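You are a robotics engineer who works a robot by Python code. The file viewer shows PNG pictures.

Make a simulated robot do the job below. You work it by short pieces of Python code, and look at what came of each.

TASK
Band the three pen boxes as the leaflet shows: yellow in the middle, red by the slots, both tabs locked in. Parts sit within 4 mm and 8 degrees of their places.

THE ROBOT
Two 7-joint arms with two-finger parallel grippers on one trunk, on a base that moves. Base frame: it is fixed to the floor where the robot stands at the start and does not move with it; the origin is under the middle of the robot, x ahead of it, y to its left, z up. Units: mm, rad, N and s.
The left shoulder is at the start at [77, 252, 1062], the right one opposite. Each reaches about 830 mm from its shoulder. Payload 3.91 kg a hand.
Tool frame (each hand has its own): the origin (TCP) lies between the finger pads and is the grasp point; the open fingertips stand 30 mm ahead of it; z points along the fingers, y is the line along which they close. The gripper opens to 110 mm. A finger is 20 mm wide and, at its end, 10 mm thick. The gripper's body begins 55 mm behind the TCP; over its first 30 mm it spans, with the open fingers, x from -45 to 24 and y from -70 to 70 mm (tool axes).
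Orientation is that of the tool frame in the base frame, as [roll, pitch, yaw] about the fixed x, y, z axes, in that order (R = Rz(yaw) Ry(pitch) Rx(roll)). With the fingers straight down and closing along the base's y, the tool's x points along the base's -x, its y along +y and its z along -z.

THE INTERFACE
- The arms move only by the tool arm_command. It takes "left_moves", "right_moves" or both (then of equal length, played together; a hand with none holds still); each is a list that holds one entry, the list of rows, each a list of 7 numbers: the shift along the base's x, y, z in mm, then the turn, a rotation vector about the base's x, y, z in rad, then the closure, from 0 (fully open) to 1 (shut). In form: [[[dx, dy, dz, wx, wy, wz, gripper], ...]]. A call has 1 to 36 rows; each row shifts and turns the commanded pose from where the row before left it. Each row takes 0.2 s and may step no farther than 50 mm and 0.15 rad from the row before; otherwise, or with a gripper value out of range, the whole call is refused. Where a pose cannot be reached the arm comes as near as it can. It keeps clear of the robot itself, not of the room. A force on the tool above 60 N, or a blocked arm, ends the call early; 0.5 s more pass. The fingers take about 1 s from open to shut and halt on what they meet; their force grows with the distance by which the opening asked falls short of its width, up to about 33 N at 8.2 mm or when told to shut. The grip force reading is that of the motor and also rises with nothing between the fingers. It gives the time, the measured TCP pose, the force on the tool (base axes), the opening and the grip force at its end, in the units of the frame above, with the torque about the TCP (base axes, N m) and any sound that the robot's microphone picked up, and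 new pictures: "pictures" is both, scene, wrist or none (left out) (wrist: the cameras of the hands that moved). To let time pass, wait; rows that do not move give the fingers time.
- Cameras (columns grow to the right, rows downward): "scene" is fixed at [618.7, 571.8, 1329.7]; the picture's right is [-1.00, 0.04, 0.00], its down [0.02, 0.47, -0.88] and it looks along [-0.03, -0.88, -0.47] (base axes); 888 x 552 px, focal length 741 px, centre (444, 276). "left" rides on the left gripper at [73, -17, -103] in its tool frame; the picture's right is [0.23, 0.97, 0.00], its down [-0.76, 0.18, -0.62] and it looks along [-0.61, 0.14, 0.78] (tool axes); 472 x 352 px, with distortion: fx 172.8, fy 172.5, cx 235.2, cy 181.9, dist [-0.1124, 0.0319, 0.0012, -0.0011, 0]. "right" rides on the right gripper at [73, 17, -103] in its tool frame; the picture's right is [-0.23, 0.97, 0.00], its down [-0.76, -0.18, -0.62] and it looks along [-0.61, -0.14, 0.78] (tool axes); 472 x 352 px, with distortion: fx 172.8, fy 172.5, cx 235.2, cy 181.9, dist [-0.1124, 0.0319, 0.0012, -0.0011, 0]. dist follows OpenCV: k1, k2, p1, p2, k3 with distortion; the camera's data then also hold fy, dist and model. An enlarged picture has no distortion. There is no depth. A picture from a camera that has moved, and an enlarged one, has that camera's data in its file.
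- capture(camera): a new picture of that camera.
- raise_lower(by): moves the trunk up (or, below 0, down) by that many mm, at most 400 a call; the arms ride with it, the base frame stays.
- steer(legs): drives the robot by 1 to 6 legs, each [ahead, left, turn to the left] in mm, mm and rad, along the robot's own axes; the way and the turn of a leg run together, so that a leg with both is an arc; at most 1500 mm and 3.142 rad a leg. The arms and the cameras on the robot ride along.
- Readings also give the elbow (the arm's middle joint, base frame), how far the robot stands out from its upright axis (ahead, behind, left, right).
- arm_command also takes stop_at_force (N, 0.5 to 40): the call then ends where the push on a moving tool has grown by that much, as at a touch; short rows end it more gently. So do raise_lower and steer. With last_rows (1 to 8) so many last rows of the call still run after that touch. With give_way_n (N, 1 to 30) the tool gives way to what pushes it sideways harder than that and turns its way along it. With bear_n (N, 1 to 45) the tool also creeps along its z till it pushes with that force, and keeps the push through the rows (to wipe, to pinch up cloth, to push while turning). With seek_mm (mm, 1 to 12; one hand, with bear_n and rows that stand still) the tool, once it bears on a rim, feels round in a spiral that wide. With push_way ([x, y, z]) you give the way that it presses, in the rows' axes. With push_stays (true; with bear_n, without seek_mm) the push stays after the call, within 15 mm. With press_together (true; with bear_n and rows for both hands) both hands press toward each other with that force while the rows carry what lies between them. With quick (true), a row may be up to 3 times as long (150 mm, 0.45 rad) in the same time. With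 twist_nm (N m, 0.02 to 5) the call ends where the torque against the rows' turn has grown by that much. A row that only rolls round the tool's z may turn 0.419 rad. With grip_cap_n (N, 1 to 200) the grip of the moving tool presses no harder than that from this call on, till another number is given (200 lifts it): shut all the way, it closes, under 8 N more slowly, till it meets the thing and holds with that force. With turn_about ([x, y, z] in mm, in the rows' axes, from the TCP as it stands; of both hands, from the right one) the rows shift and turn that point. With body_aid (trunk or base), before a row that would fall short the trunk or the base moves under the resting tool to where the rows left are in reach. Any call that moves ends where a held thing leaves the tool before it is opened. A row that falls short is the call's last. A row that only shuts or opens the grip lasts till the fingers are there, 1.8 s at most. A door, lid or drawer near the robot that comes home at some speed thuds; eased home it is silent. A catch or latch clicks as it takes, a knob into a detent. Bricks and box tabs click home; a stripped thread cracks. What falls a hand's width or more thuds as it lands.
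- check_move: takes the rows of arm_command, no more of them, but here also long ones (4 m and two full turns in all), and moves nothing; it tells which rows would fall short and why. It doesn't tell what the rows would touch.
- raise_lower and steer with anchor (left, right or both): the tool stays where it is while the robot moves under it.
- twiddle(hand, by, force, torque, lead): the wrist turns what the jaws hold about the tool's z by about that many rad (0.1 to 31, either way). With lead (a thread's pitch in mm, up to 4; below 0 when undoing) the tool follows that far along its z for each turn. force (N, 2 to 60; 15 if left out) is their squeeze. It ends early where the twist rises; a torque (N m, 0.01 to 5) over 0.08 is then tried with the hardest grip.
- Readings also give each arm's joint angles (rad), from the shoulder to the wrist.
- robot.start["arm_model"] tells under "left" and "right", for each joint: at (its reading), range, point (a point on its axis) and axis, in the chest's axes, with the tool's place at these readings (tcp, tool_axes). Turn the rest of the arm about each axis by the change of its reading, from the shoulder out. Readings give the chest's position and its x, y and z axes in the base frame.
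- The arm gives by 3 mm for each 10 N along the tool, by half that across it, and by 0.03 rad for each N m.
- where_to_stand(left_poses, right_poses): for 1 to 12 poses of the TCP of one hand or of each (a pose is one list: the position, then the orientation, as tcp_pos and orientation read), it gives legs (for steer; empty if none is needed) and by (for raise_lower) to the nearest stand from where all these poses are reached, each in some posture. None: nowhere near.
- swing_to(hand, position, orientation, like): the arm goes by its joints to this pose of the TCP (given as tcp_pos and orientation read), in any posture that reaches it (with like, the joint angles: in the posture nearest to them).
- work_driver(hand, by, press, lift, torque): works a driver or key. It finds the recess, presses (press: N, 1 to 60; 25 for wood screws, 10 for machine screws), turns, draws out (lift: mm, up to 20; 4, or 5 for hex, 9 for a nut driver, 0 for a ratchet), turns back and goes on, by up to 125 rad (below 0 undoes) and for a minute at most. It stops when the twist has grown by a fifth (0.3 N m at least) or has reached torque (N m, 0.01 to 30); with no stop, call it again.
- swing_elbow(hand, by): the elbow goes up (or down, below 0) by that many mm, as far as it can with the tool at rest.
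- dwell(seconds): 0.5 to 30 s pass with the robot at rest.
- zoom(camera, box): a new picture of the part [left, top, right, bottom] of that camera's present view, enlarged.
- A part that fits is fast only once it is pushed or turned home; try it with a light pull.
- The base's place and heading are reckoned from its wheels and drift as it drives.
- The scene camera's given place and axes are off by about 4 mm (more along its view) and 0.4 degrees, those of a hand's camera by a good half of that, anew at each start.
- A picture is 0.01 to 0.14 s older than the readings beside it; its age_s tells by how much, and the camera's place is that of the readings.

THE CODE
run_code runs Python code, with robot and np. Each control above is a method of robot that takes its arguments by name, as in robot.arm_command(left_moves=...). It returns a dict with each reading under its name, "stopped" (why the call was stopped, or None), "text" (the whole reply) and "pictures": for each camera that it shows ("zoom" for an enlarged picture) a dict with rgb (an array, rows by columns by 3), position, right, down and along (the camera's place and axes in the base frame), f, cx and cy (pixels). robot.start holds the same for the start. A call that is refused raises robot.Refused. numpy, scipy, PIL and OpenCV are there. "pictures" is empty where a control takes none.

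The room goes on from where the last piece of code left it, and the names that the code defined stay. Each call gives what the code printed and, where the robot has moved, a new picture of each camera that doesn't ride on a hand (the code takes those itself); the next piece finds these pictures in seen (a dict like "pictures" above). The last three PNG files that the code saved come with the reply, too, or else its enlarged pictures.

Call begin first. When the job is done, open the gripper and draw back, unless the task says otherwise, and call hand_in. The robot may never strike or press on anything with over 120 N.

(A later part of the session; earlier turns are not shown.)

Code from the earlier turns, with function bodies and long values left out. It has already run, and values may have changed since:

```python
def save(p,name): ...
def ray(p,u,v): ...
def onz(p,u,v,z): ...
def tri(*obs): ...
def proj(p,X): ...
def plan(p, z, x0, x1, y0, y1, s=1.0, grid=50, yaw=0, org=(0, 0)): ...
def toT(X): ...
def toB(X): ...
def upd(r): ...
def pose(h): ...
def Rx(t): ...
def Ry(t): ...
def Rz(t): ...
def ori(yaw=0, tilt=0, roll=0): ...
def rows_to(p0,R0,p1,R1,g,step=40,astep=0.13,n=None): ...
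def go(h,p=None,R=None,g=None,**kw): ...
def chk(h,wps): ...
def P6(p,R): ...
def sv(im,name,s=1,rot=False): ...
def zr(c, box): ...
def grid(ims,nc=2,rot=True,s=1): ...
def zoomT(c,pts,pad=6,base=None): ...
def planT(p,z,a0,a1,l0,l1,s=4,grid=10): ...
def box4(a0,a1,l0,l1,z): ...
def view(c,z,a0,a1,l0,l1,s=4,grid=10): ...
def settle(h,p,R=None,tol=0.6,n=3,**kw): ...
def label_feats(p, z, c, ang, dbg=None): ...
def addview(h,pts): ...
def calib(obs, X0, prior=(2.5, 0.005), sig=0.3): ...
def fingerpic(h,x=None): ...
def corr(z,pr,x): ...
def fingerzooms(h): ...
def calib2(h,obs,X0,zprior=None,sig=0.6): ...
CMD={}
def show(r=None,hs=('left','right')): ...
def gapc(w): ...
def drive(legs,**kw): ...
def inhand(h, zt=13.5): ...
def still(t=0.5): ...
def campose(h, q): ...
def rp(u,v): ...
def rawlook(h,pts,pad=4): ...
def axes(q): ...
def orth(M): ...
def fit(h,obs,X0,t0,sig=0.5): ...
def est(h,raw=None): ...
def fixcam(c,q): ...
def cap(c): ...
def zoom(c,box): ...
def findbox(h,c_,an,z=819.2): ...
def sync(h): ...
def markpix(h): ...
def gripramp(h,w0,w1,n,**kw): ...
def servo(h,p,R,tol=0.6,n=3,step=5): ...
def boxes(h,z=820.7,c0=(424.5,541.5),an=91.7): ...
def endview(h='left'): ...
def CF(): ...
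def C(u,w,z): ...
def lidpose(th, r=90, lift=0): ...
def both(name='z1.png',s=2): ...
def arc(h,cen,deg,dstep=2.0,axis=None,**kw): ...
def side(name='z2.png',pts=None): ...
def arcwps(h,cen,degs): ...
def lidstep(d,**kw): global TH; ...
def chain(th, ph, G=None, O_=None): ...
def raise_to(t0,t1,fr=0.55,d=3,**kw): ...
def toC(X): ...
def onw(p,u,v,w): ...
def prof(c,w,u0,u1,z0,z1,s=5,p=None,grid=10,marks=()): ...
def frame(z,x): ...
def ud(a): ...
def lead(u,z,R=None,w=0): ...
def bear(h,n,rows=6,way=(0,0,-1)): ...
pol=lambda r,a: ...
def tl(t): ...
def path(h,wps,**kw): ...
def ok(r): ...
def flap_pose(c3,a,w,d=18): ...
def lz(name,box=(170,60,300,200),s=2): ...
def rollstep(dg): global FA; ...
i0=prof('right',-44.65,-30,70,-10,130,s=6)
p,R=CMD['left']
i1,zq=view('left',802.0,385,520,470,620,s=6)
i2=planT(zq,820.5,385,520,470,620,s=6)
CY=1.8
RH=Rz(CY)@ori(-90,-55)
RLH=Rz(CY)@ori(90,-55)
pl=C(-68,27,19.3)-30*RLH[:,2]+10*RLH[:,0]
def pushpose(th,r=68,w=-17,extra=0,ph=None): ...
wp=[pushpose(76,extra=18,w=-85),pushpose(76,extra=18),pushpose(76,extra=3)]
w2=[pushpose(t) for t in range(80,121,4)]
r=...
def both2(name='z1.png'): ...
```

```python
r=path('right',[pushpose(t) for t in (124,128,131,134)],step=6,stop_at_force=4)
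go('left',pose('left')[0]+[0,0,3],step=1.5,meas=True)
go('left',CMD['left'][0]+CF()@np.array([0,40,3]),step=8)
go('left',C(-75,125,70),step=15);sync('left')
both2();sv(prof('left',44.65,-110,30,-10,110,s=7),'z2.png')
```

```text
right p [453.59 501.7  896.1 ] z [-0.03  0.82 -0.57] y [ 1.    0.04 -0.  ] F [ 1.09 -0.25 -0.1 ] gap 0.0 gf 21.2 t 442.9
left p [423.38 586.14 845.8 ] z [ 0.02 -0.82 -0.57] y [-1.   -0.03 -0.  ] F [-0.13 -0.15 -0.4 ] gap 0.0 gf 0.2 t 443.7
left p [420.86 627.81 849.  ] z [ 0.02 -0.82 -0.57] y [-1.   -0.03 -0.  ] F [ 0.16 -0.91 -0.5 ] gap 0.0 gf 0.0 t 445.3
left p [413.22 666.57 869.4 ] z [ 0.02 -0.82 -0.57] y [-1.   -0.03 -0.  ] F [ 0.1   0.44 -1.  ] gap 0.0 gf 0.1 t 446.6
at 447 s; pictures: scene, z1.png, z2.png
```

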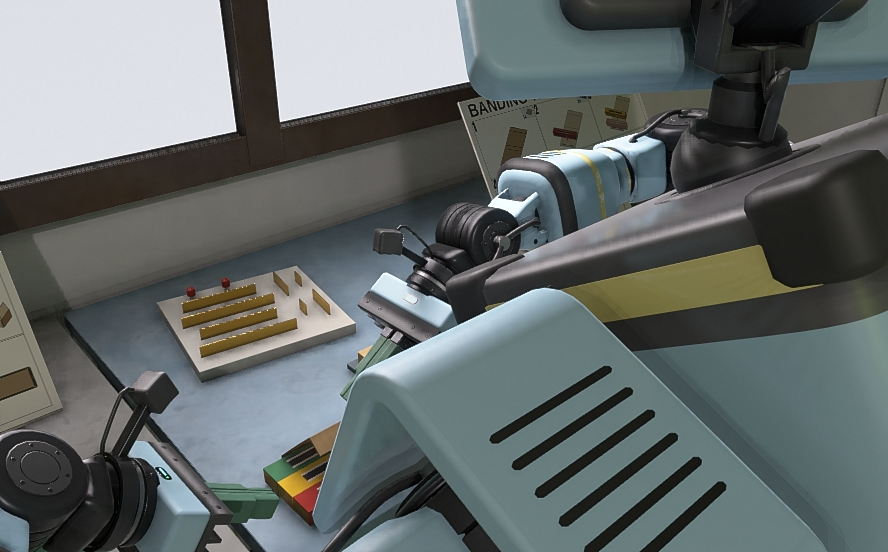

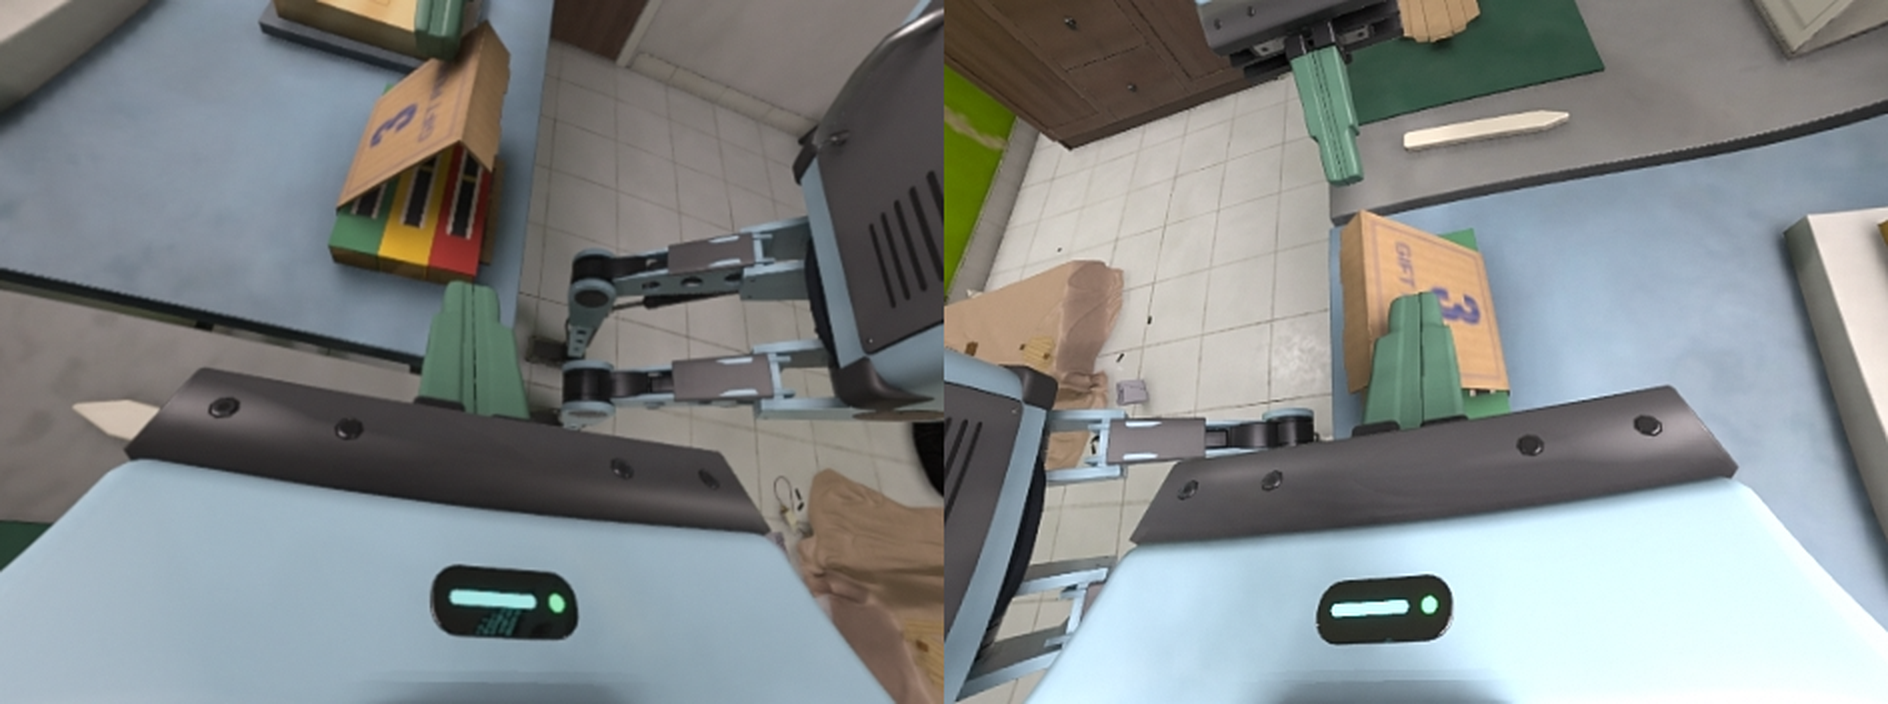

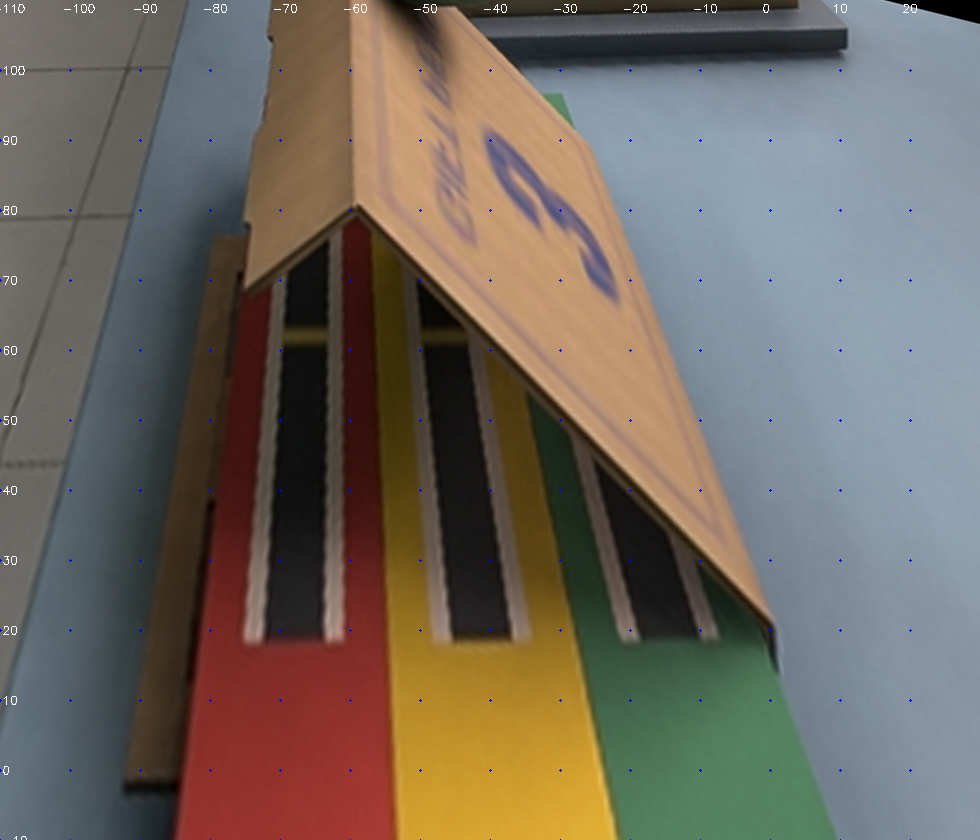

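```python
go('left',C(-112,125,55),step=15);sync('left')
r=path('right',[pushpose(t) for t in range(138,171,4)],step=6,stop_at_force=4)
still()
both2();sv(prof('left',44.65,-110,20,-10,60,s=9),'z2.png')
```

```text
left p [377.86 664.94 856.6 ] z [ 0.02 -0.82 -0.57] y [-1.   -0.03 -0.  ] F [-0.27 -0.17 -0.7 ] gap 0.0 gf 0.1 t 448.1
right p [427.31 501.78 860.7 ] z [-0.03  0.82 -0.57] y [ 1.    0.04 -0.  ] F [ 0.04 -0.42  0.9 ] gap 0.0 gf 20.9 t 451.0
at 452 s; pictures: scene, z1.png, z2.png
```

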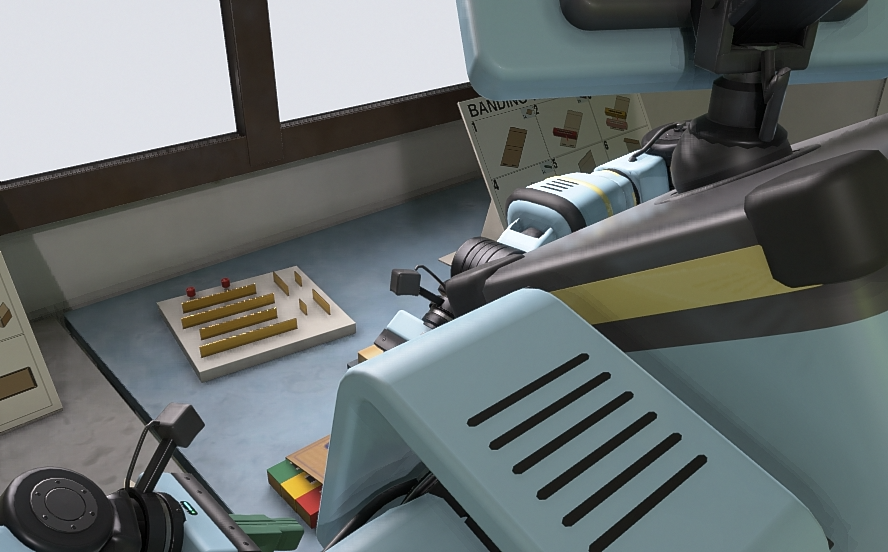

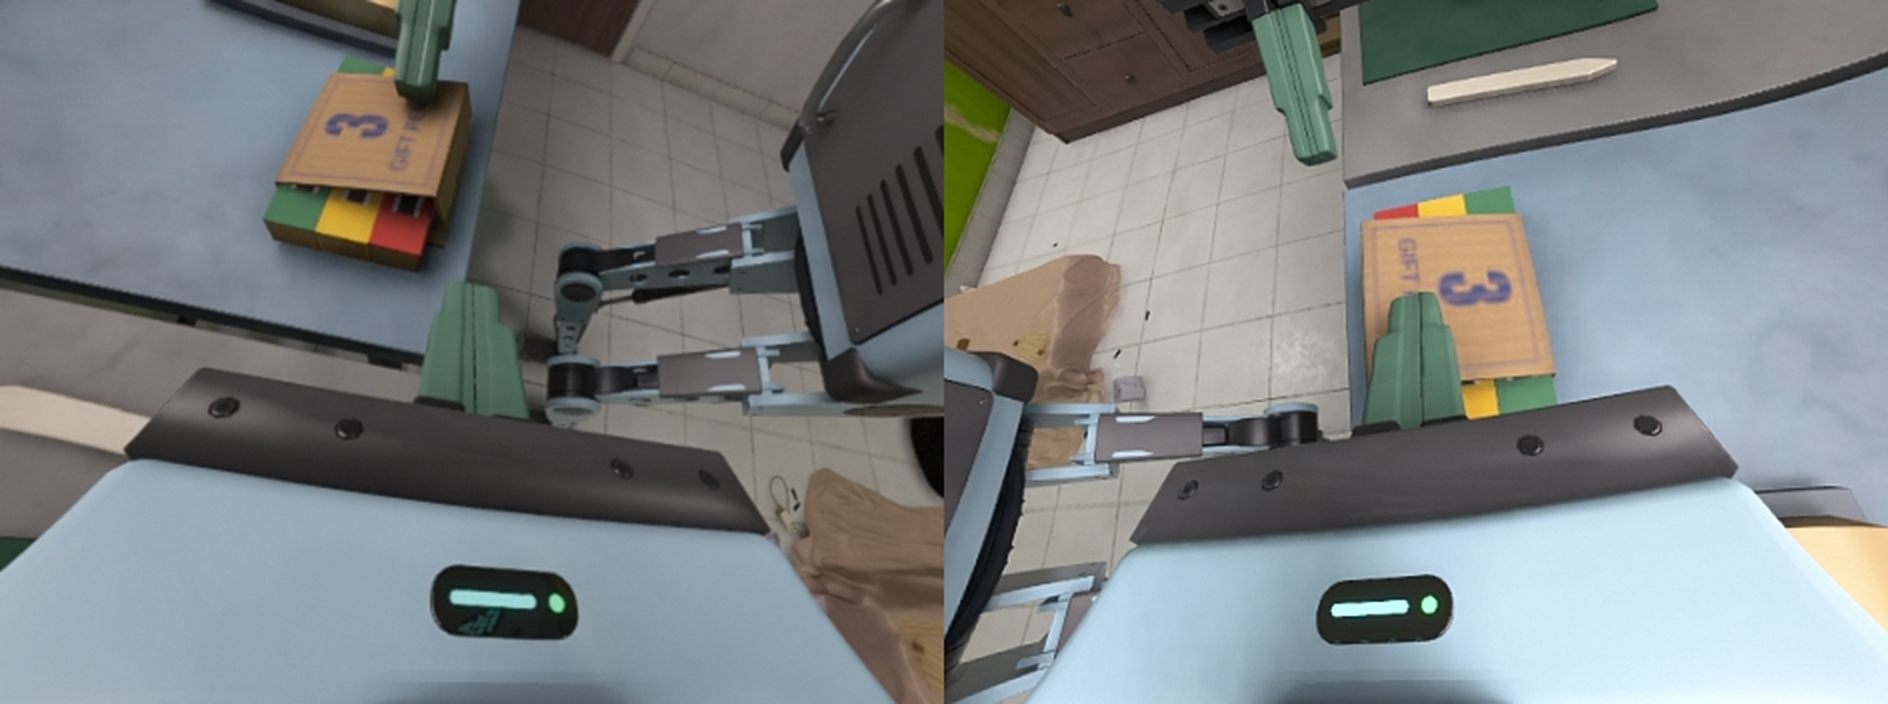

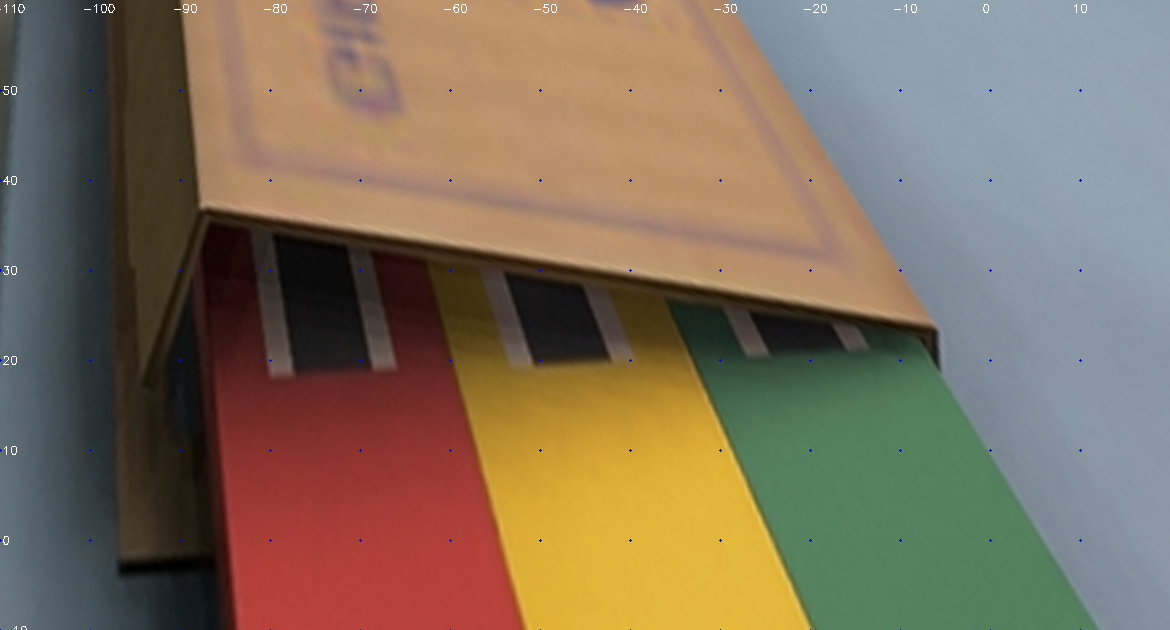

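```python
wp=[(C(-70,130,110),Rz(CY)@ori(80,-30),0.0),(C(-40,130,130),ori(30,0)),(C(-45,110,120),ori(-40)),(C(-50,60,100),ori(-90+CY)),(C(-50,12,75),ori(-90+CY))]
chk('left',wp+[(C(-47,8,34),ori(-90+CY))])
r=path('left',wp,step=25,astep=0.12);sync('left');show(r,('right',))
both()
i1,zq=view('left',802.0,375,520,470,620,s=6)
i2=planT(zq,822,375,520,470,620,s=6)
sv(np.hstack([i1,i2]),'z2.png')
```

```text
every row is in reach
left p [440.71 552.34 878.1 ] z [ 0.  0. -1.] y [1.   0.04 0.  ] F [ 0.15 -0.13  0.1 ] gap 110.2 gf 0.0 t 459.1
right p [428.42 502.02 860.8 ] z [-0.03  0.82 -0.57] y [ 1.    0.04 -0.  ] F [ 0.03 -1.06  1.4 ] gap 0.0 gf 20.8 t 459.1
at 460 s; pictures: scene, z1.png, z2.png
```

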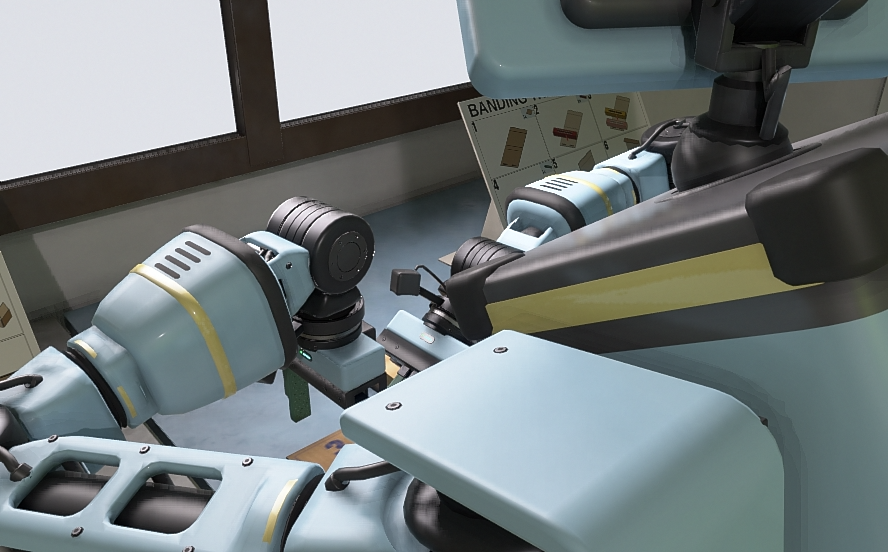

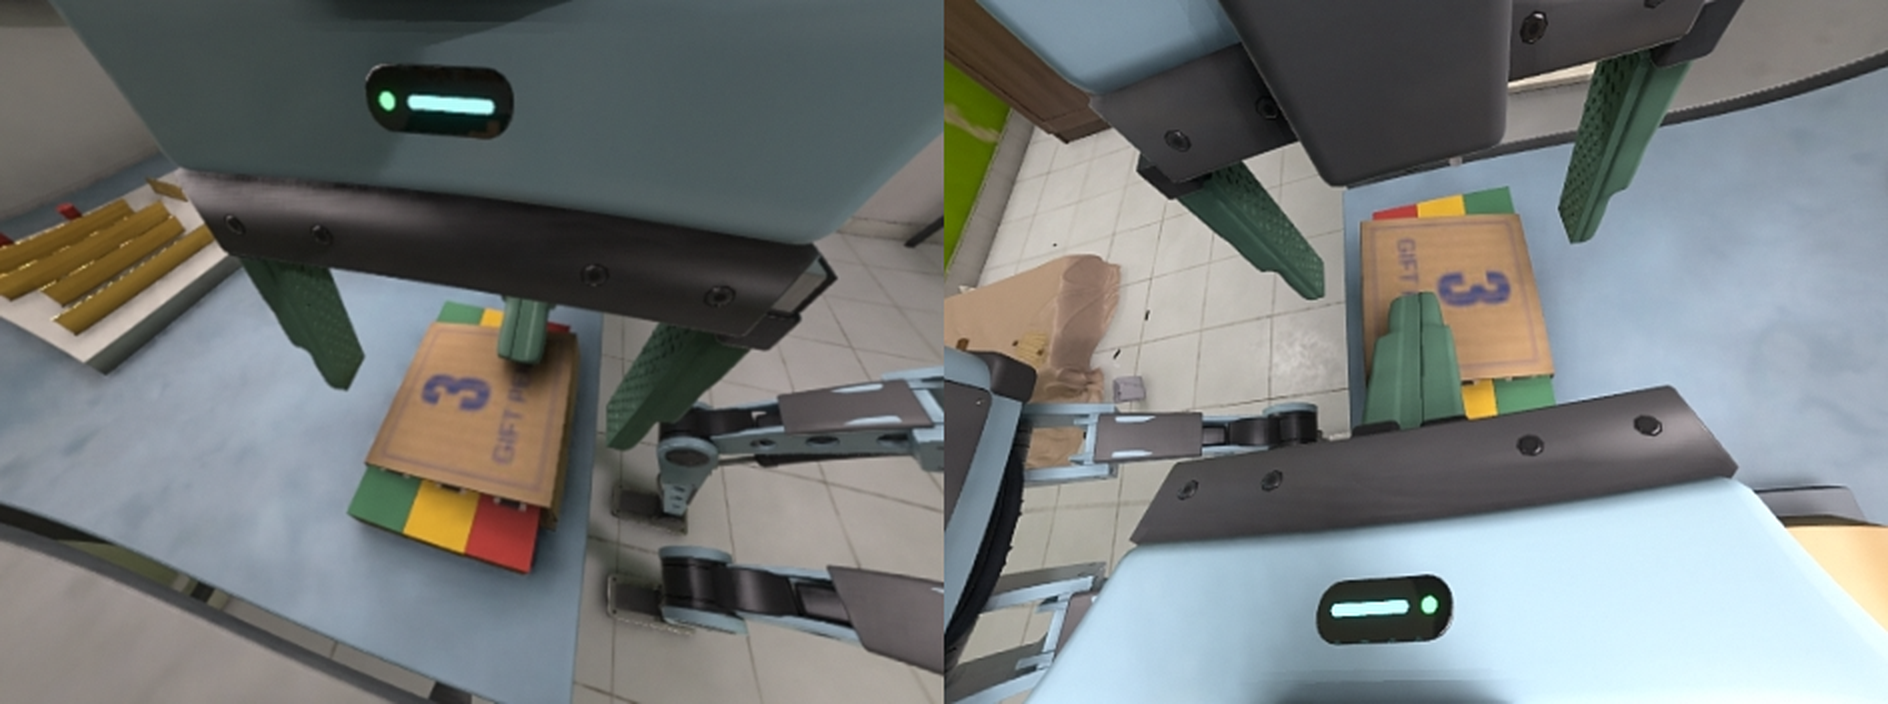

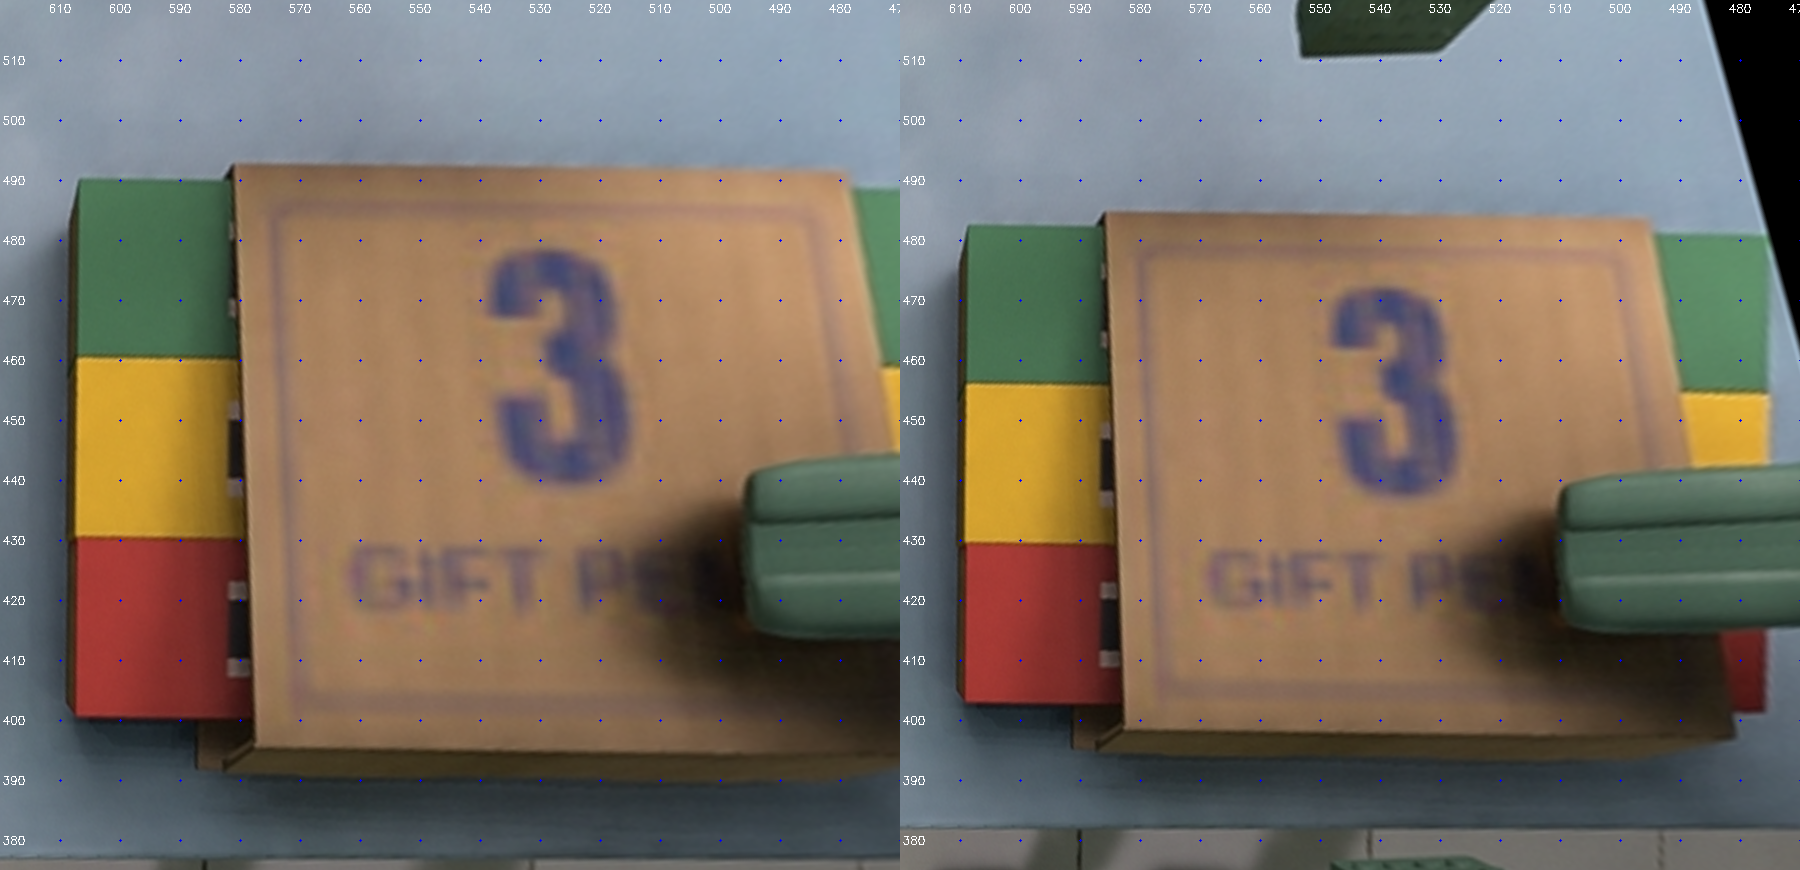

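```python
RS=ori(-90.6)
chk('left',[([440.8,549,860],RS),([440.8,549,834.5],RS)])
go('left',[440.8,549,868],RS,step=8);servo('left',[440.8,549,868],RS,n=2)
r=go('left',CMD['left'][0]+[0,0,-33],step=3,stop_at_force=3)
still();print(est('left')[0])
go('right',CMD['right'][0]+[-0.3,0,-5],step=1,stop_at_force=4);still()
both()
i2,zq=view('left',822,375,510,480,620,s=6);sv(i2,'z2.png')
```

```text
every row is in reach
left p [439.93 549.35 867.8 ] z [ 0. -0. -1.] y [ 1.   -0.02  0.  ] F [-0.64  0.01  0.3 ] gap 110.2 gf 0.0 t 460.8
servo left [440.57 548.63 867.57] err [-0.23 -0.37 -0.43] [-0.01 -0.13 -0.18]
left p [441.04 549.6  834.3 ] z [ 0.  0. -1.] y [ 1.   -0.02  0.  ] F [-0.61 -1.05  0.2 ] gap 110.2 gf 0.0 t 464.4
[440.58 549.7  834.51]
right p [427.41 501.43 856.5 ] z [-0.03  0.82 -0.57] y [ 1.    0.04 -0.  ] F [ 1.65 -0.2   1.  ] gap 0.0 gf 21.1 t 466.4
at 467 s; pictures: scene, z1.png, z2.png
```

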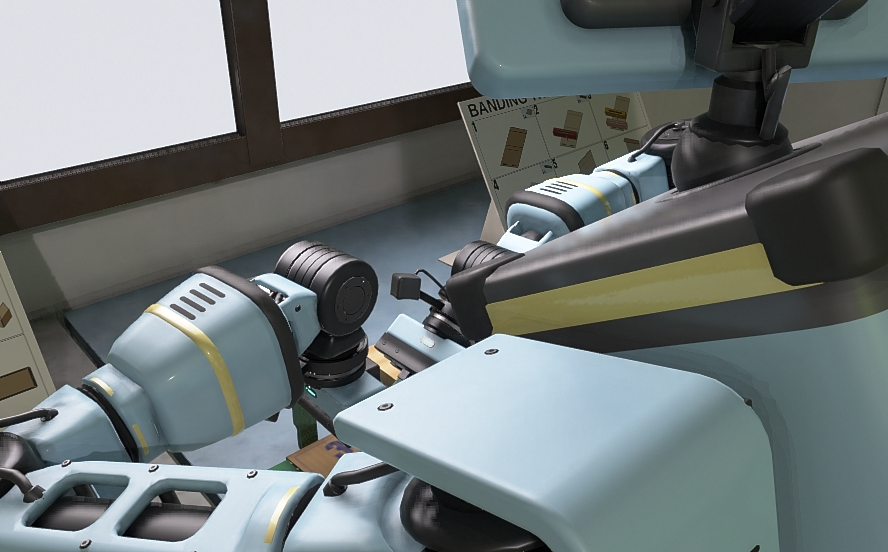

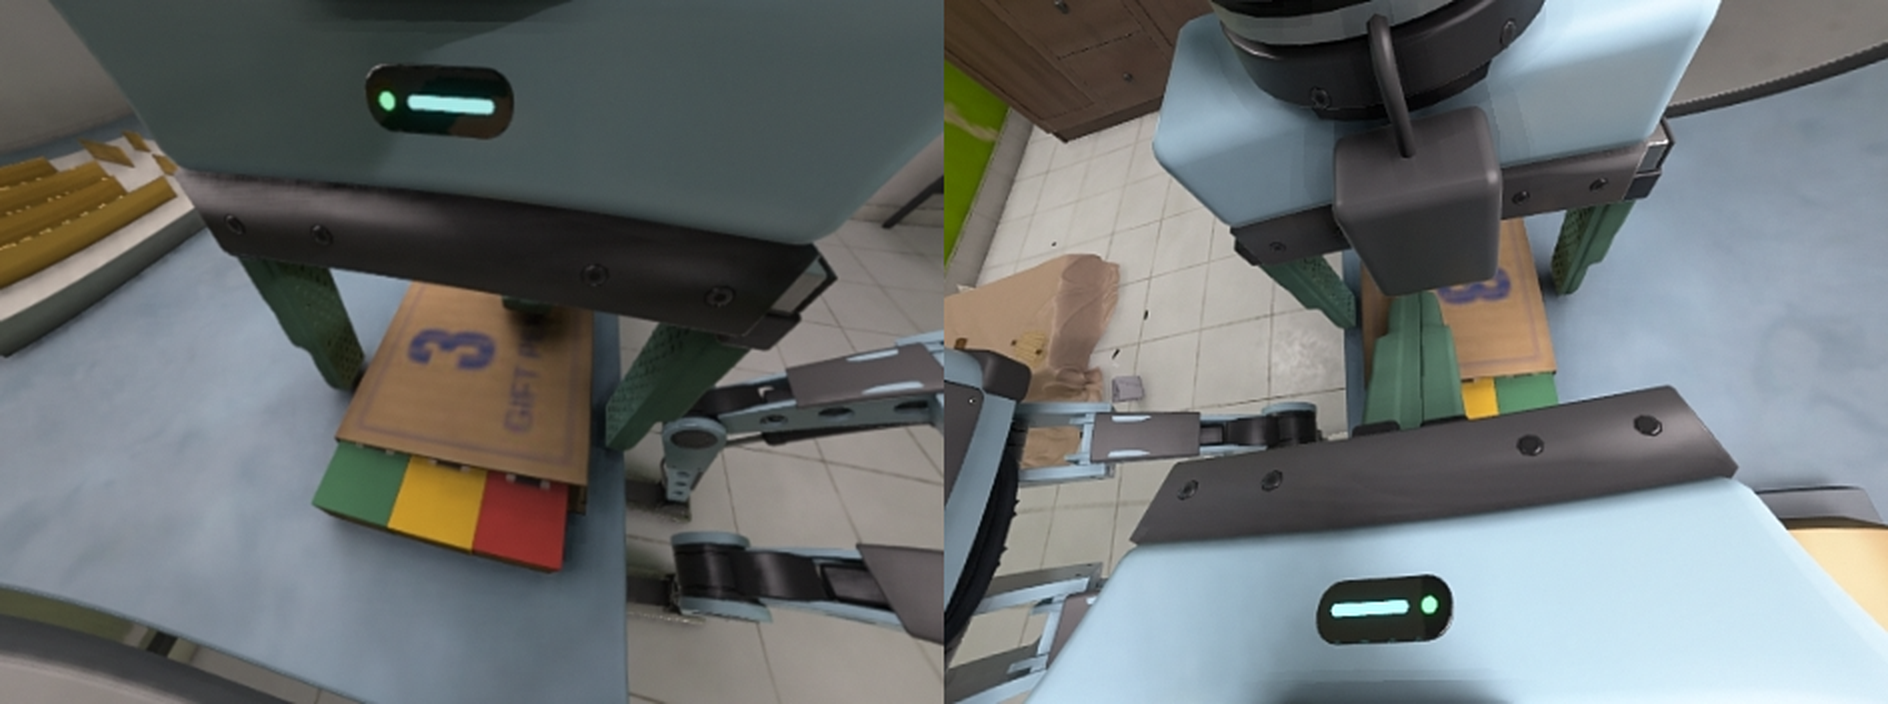

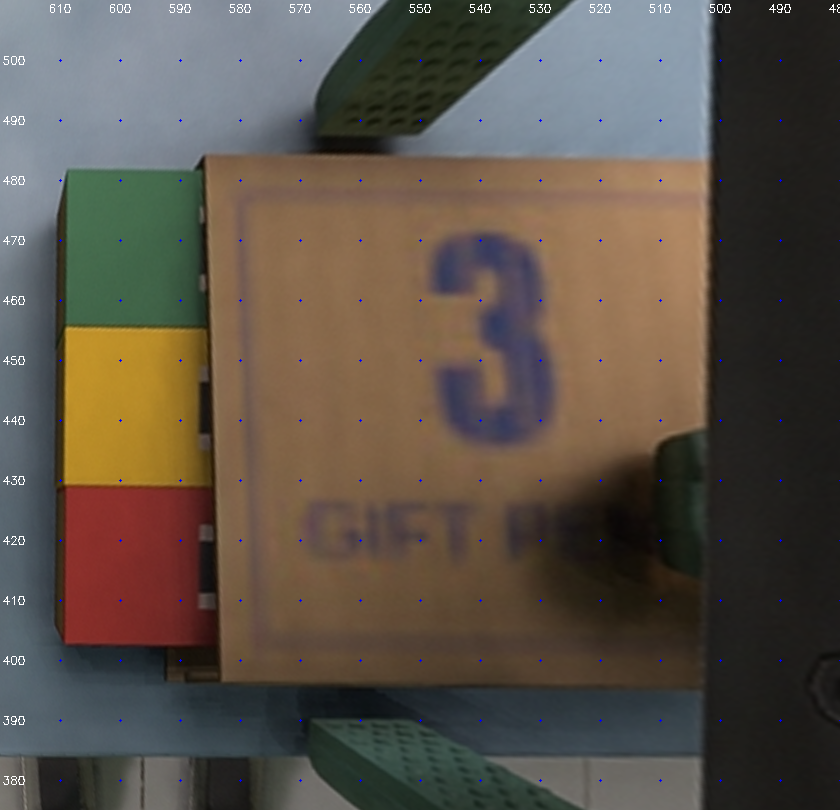

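```python
gripramp('left',110,91,10)
i1,zq=view('left',822,380,500,520,620,s=7)
gripramp('left',91,87,6)
r=still();show(r)
i2,zq=view('left',822,380,500,520,620,s=7);sv(np.hstack([i1,i2]),'z2.png')
z1=zoomT('left',[[385,560,802],[412,560,825],[385,612,802],[412,612,825]],pad=3);sv(z1,'z1.png',2,True)
```

```text
left p [440.96 549.66 834.4 ] z [ 0. -0. -1.] y [ 1.   -0.02  0.  ] F [-0.33  0.54 -0.6 ] gap 90.7 gf 0.2 t 469.8
left p [441.08 549.96 834.3 ] z [-0.   -0.01 -1.  ] y [ 1.   -0.02 -0.  ] F [-0.31 -0.53 -0.5 ] gap 87.1 gf 0.5 t 471.9
left p [441.08 549.96 834.3 ] z [-0.   -0.01 -1.  ] y [ 1.   -0.02 -0.  ] F [-0.79  0.14 -0.2 ] gap 87.1 gf 0.6 t 472.5
right p [427.18 501.62 856.6 ] z [-0.03  0.82 -0.57] y [ 1.    0.04 -0.  ] F [ 0.18 -0.41  0.5 ] gap 0.0 gf 21.6 t 472.5
at 472 s; pictures: scene, z2.png, z1.png
```

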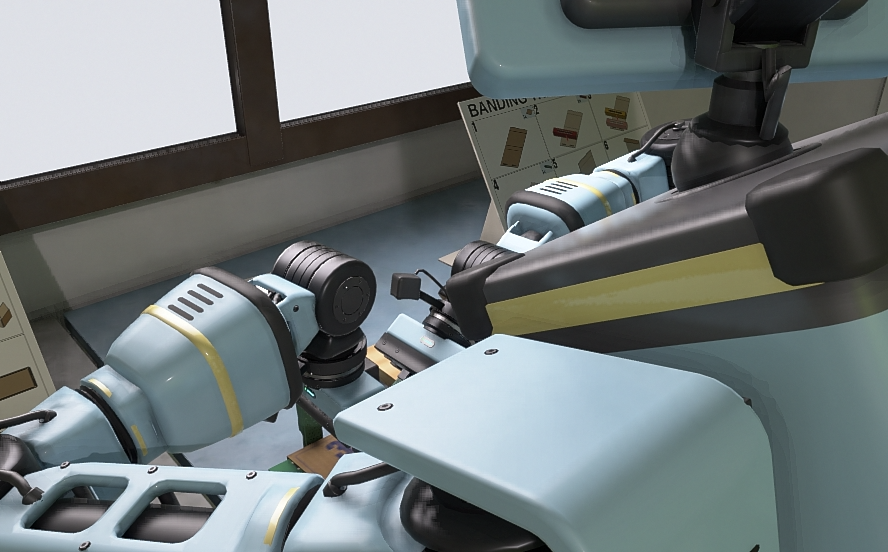

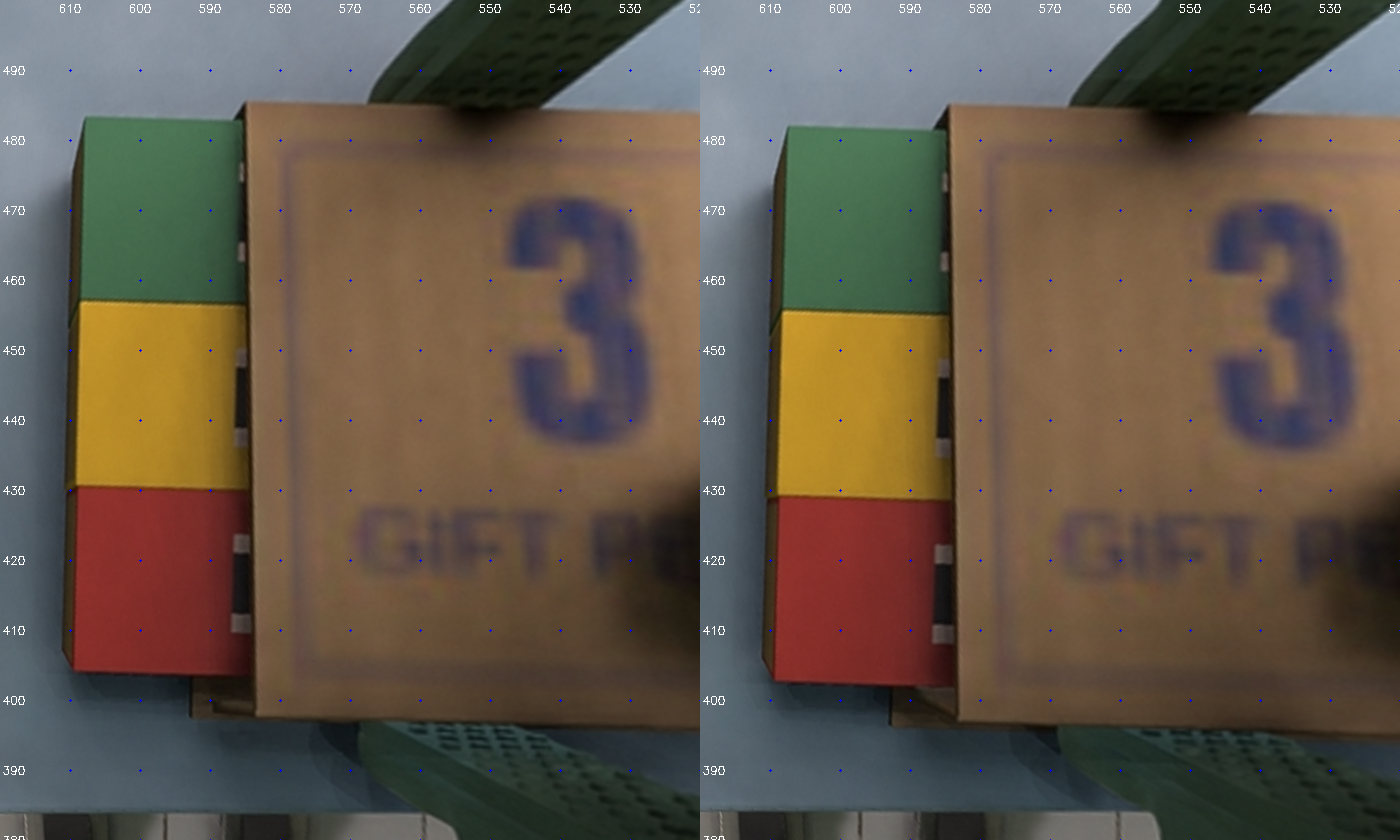

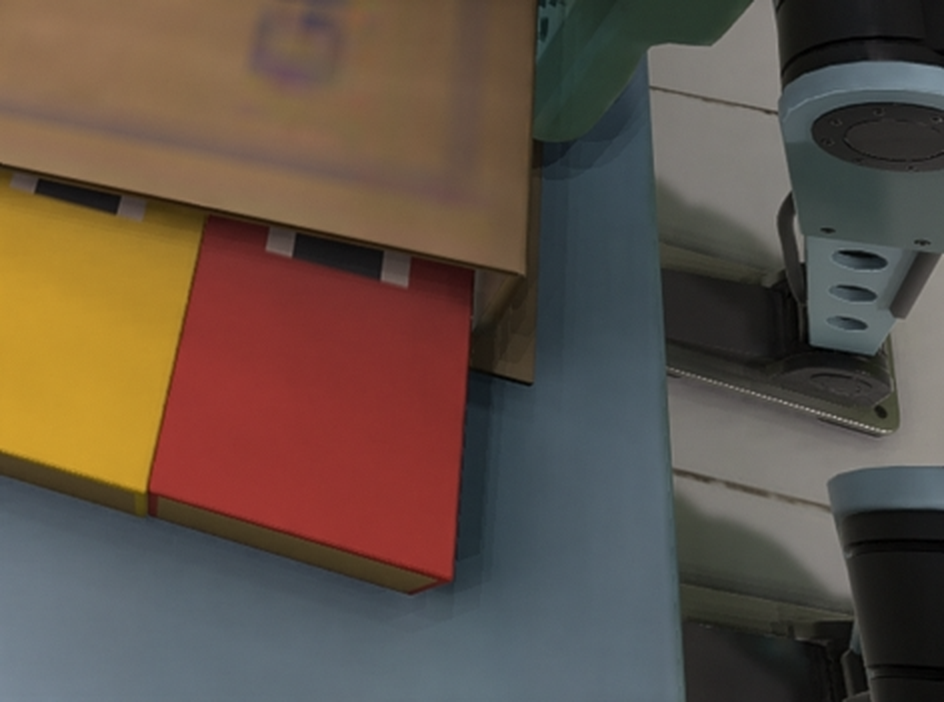

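```python
def z2p(z,u,v):  # pixel of a 2x rotated zoom picture
    H,W=z['rgb'].shape[:2];return W-0.5-(u+.5)/2,H-0.5-(v+.5)/2
print('lip corner',toT(onz(z1,*z2p(z1,532,382),801.9)))
print('red bottom corner',toT(onz(z1,*z2p(z1,416,595),802)),'top',toT(onz(z1,*z2p(z1,452,579),820.4)))
lc=toT(onz(z1,*z2p(z1,532,382),801.9))
CY=-1.4
O=lc-Rz(CY)@np.array([-93.1,44.65,0.7]);print(O)
sv(prof('left',44.65,-105,-60,-6,40,s=20,grid=5),'z1.png')
```

```text
lip corner [390.92 587.39 801.9 ]
red bottom corner [401.93 609.15 802.  ] top [402.39 609.13 820.4 ]
[482.9  540.48 801.2 ]
at 472 s; pictures: z1.png
```

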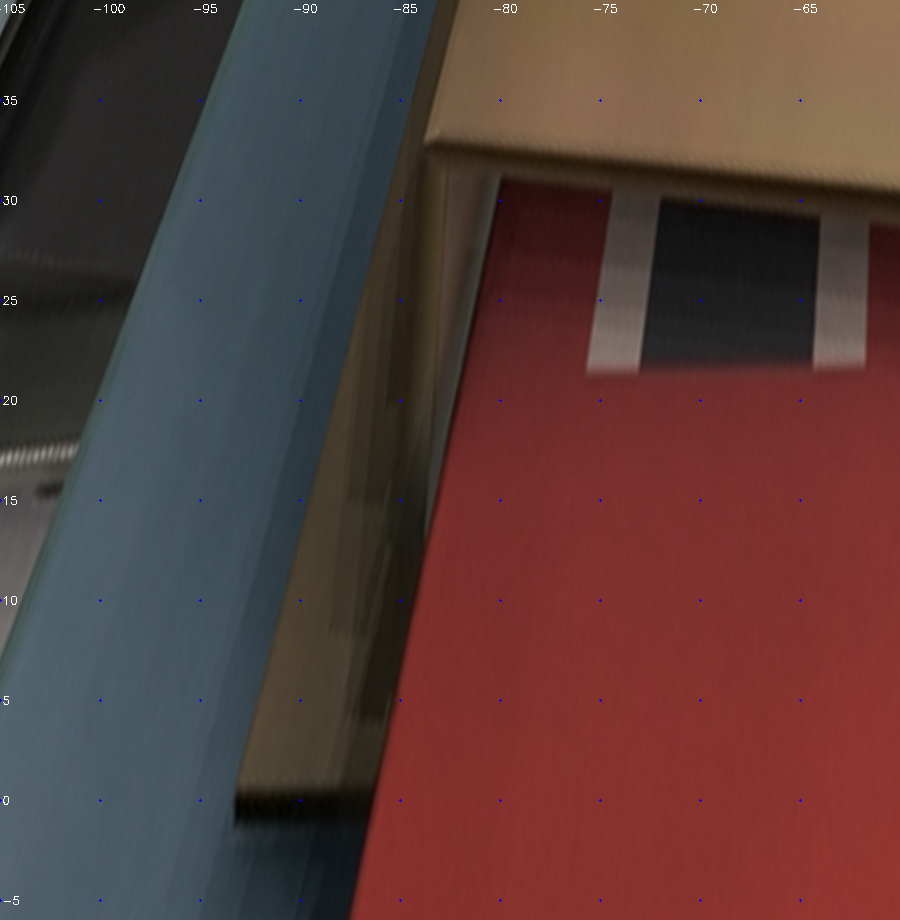

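```python
r=go('right',CMD['right'][0]+[-0.5,0,-13],step=0.7,stop_at_force=5)
show(r,('left',))
r=still();show(r)
z1=zoomT('left',[[385,560,802],[412,560,825],[385,612,802],[412,612,825]],pad=3);sv(z1,'z1.png',2,True)
i2,zq=view('left',822,380,500,520,620,s=7);sv(i2,'z2.png')
```

```text
right p [427.37 502.63 849.1 ] z [-0.03  0.82 -0.57] y [ 1.    0.04 -0.  ] F [-0.07 -0.72  0.4 ] gap 0.0 gf 21.4 t 476.2
    ['heard: click, click', "stopped in row 16 (right hand): the force on the tool changed by as much as was asked; the commanded pose now lies on the row's line, as far along as the tool got"]
left p [441.15 549.89 834.3 ] z [-0.   -0.01 -1.  ] y [ 1.   -0.02 -0.  ] F [-0.86 -0.72 -0.4 ] gap 87.2 gf 0.8 t 476.2
    ['heard: click, click', "stopped in row 16 (right hand): the force on the tool changed by as much as was asked; the commanded pose now lies on the row's line, as far along as the tool got"]
left p [441.15 549.89 834.3 ] z [-0.   -0.01 -1.  ] y [ 1.   -0.02 -0.  ] F [-0.09  0.2  -0.2 ] gap 87.2 gf 0.3 t 476.8
right p [427.37 502.63 849.1 ] z [-0.03  0.82 -0.57] y [ 1.    0.04 -0.  ] F [ 0.41 -0.6   0.1 ] gap 0.0 gf 20.7 t 476.8
at 477 s; pictures: scene, z1.png, z2.png
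```

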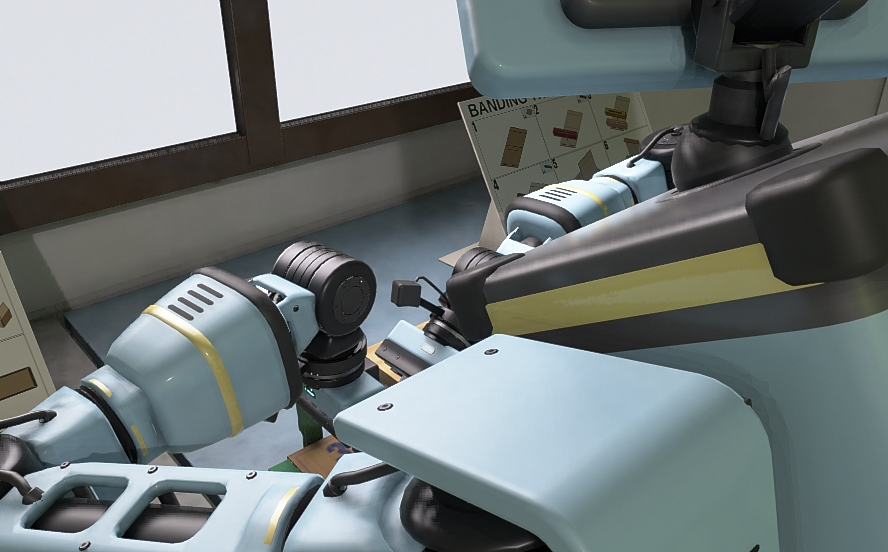

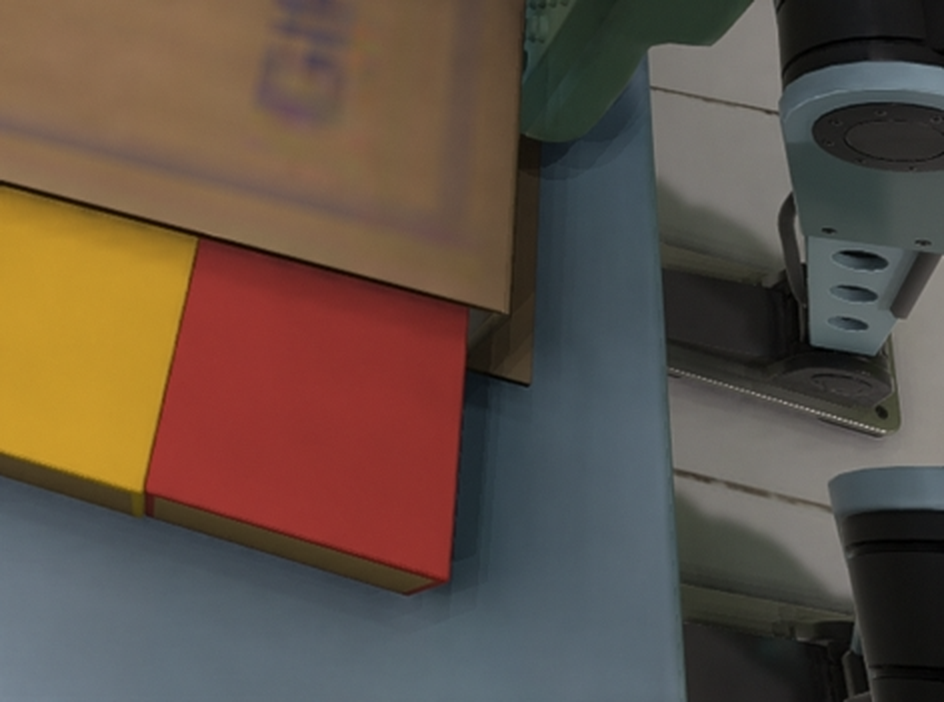

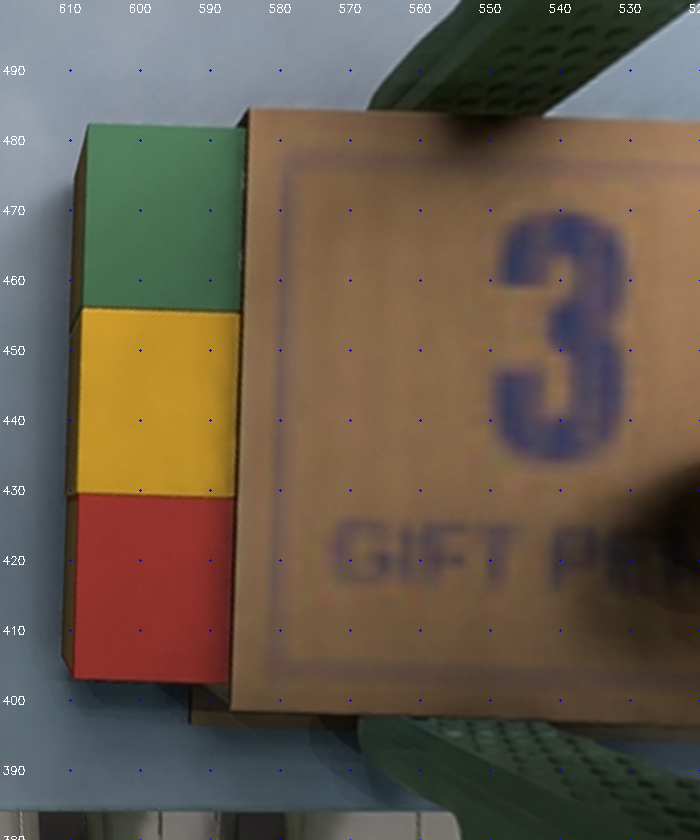

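```python
gripramp('left',87,110,5)
go('right',CMD['right'][0]+[0,0,6],step=1.5)
r=still(2);show(r)
z1=zoomT('left',[[385,560,802],[412,560,825],[385,612,802],[412,612,825]],pad=3);sv(z1,'z1.png',2,True)
go('right',CMD['right'][0]+[0,-80,45],step=12)
go('left',CMD['left'][0]+[0,0,45],step=8)
go('left',[442,520,905],step=15);sync('left')
i1,zq=view('left',822.3,380,500,460,620,s=5)
i2=planT(zq,820.4,380,500,460,620,s=5)
sv(np.hstack([i1,i2]),'z2.png');both('z3.png')
```

```text
left p [441.15 549.89 834.4 ] z [ 0.   -0.01 -1.  ] y [ 1.   -0.02  0.  ] F [0.97 0.23 0.2 ] gap 109.7 gf 0.1 t 478.5
right p [427.39 500.93 853.7 ] z [-0.03  0.82 -0.57] y [ 1.    0.04 -0.  ] F [-0.82  0.42 -0.2 ] gap 0.0 gf 21.8 t 479.6
left p [441.15 549.89 834.4 ] z [ 0.   -0.01 -1.  ] y [ 1.   -0.02  0.  ] F [-0.45 -0.54  0.7 ] gap 109.7 gf 0.0 t 481.6
right p [427.45 501.01 853.8 ] z [-0.03  0.82 -0.57] y [ 1.    0.04 -0.  ] F [-0.26  0.47 -0.9 ] gap 0.0 gf 21.0 t 481.6
right p [427.54 421.89 898.4 ] z [-0.03  0.82 -0.57] y [ 1.    0.04 -0.  ] F [ 0.08 -0.06  0.1 ] gap 0.0 gf 21.5 t 483.6
left p [441.64 550.01 878.7 ] z [ 0.   -0.01 -1.  ] y [ 1.   -0.02  0.  ] F [-0.28  0.75  0.1 ] gap 109.7 gf 0.0 t 485.2
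left p [441.91 521.62 904.4 ] z [ 0.   -0.01 -1.  ] y [ 1.   -0.02  0.  ] F [0.32 0.39 0.  ] gap 109.7 gf 0.2 t 486.1
at 487 s; pictures: scene, z1.png, z2.png, z3.png
```

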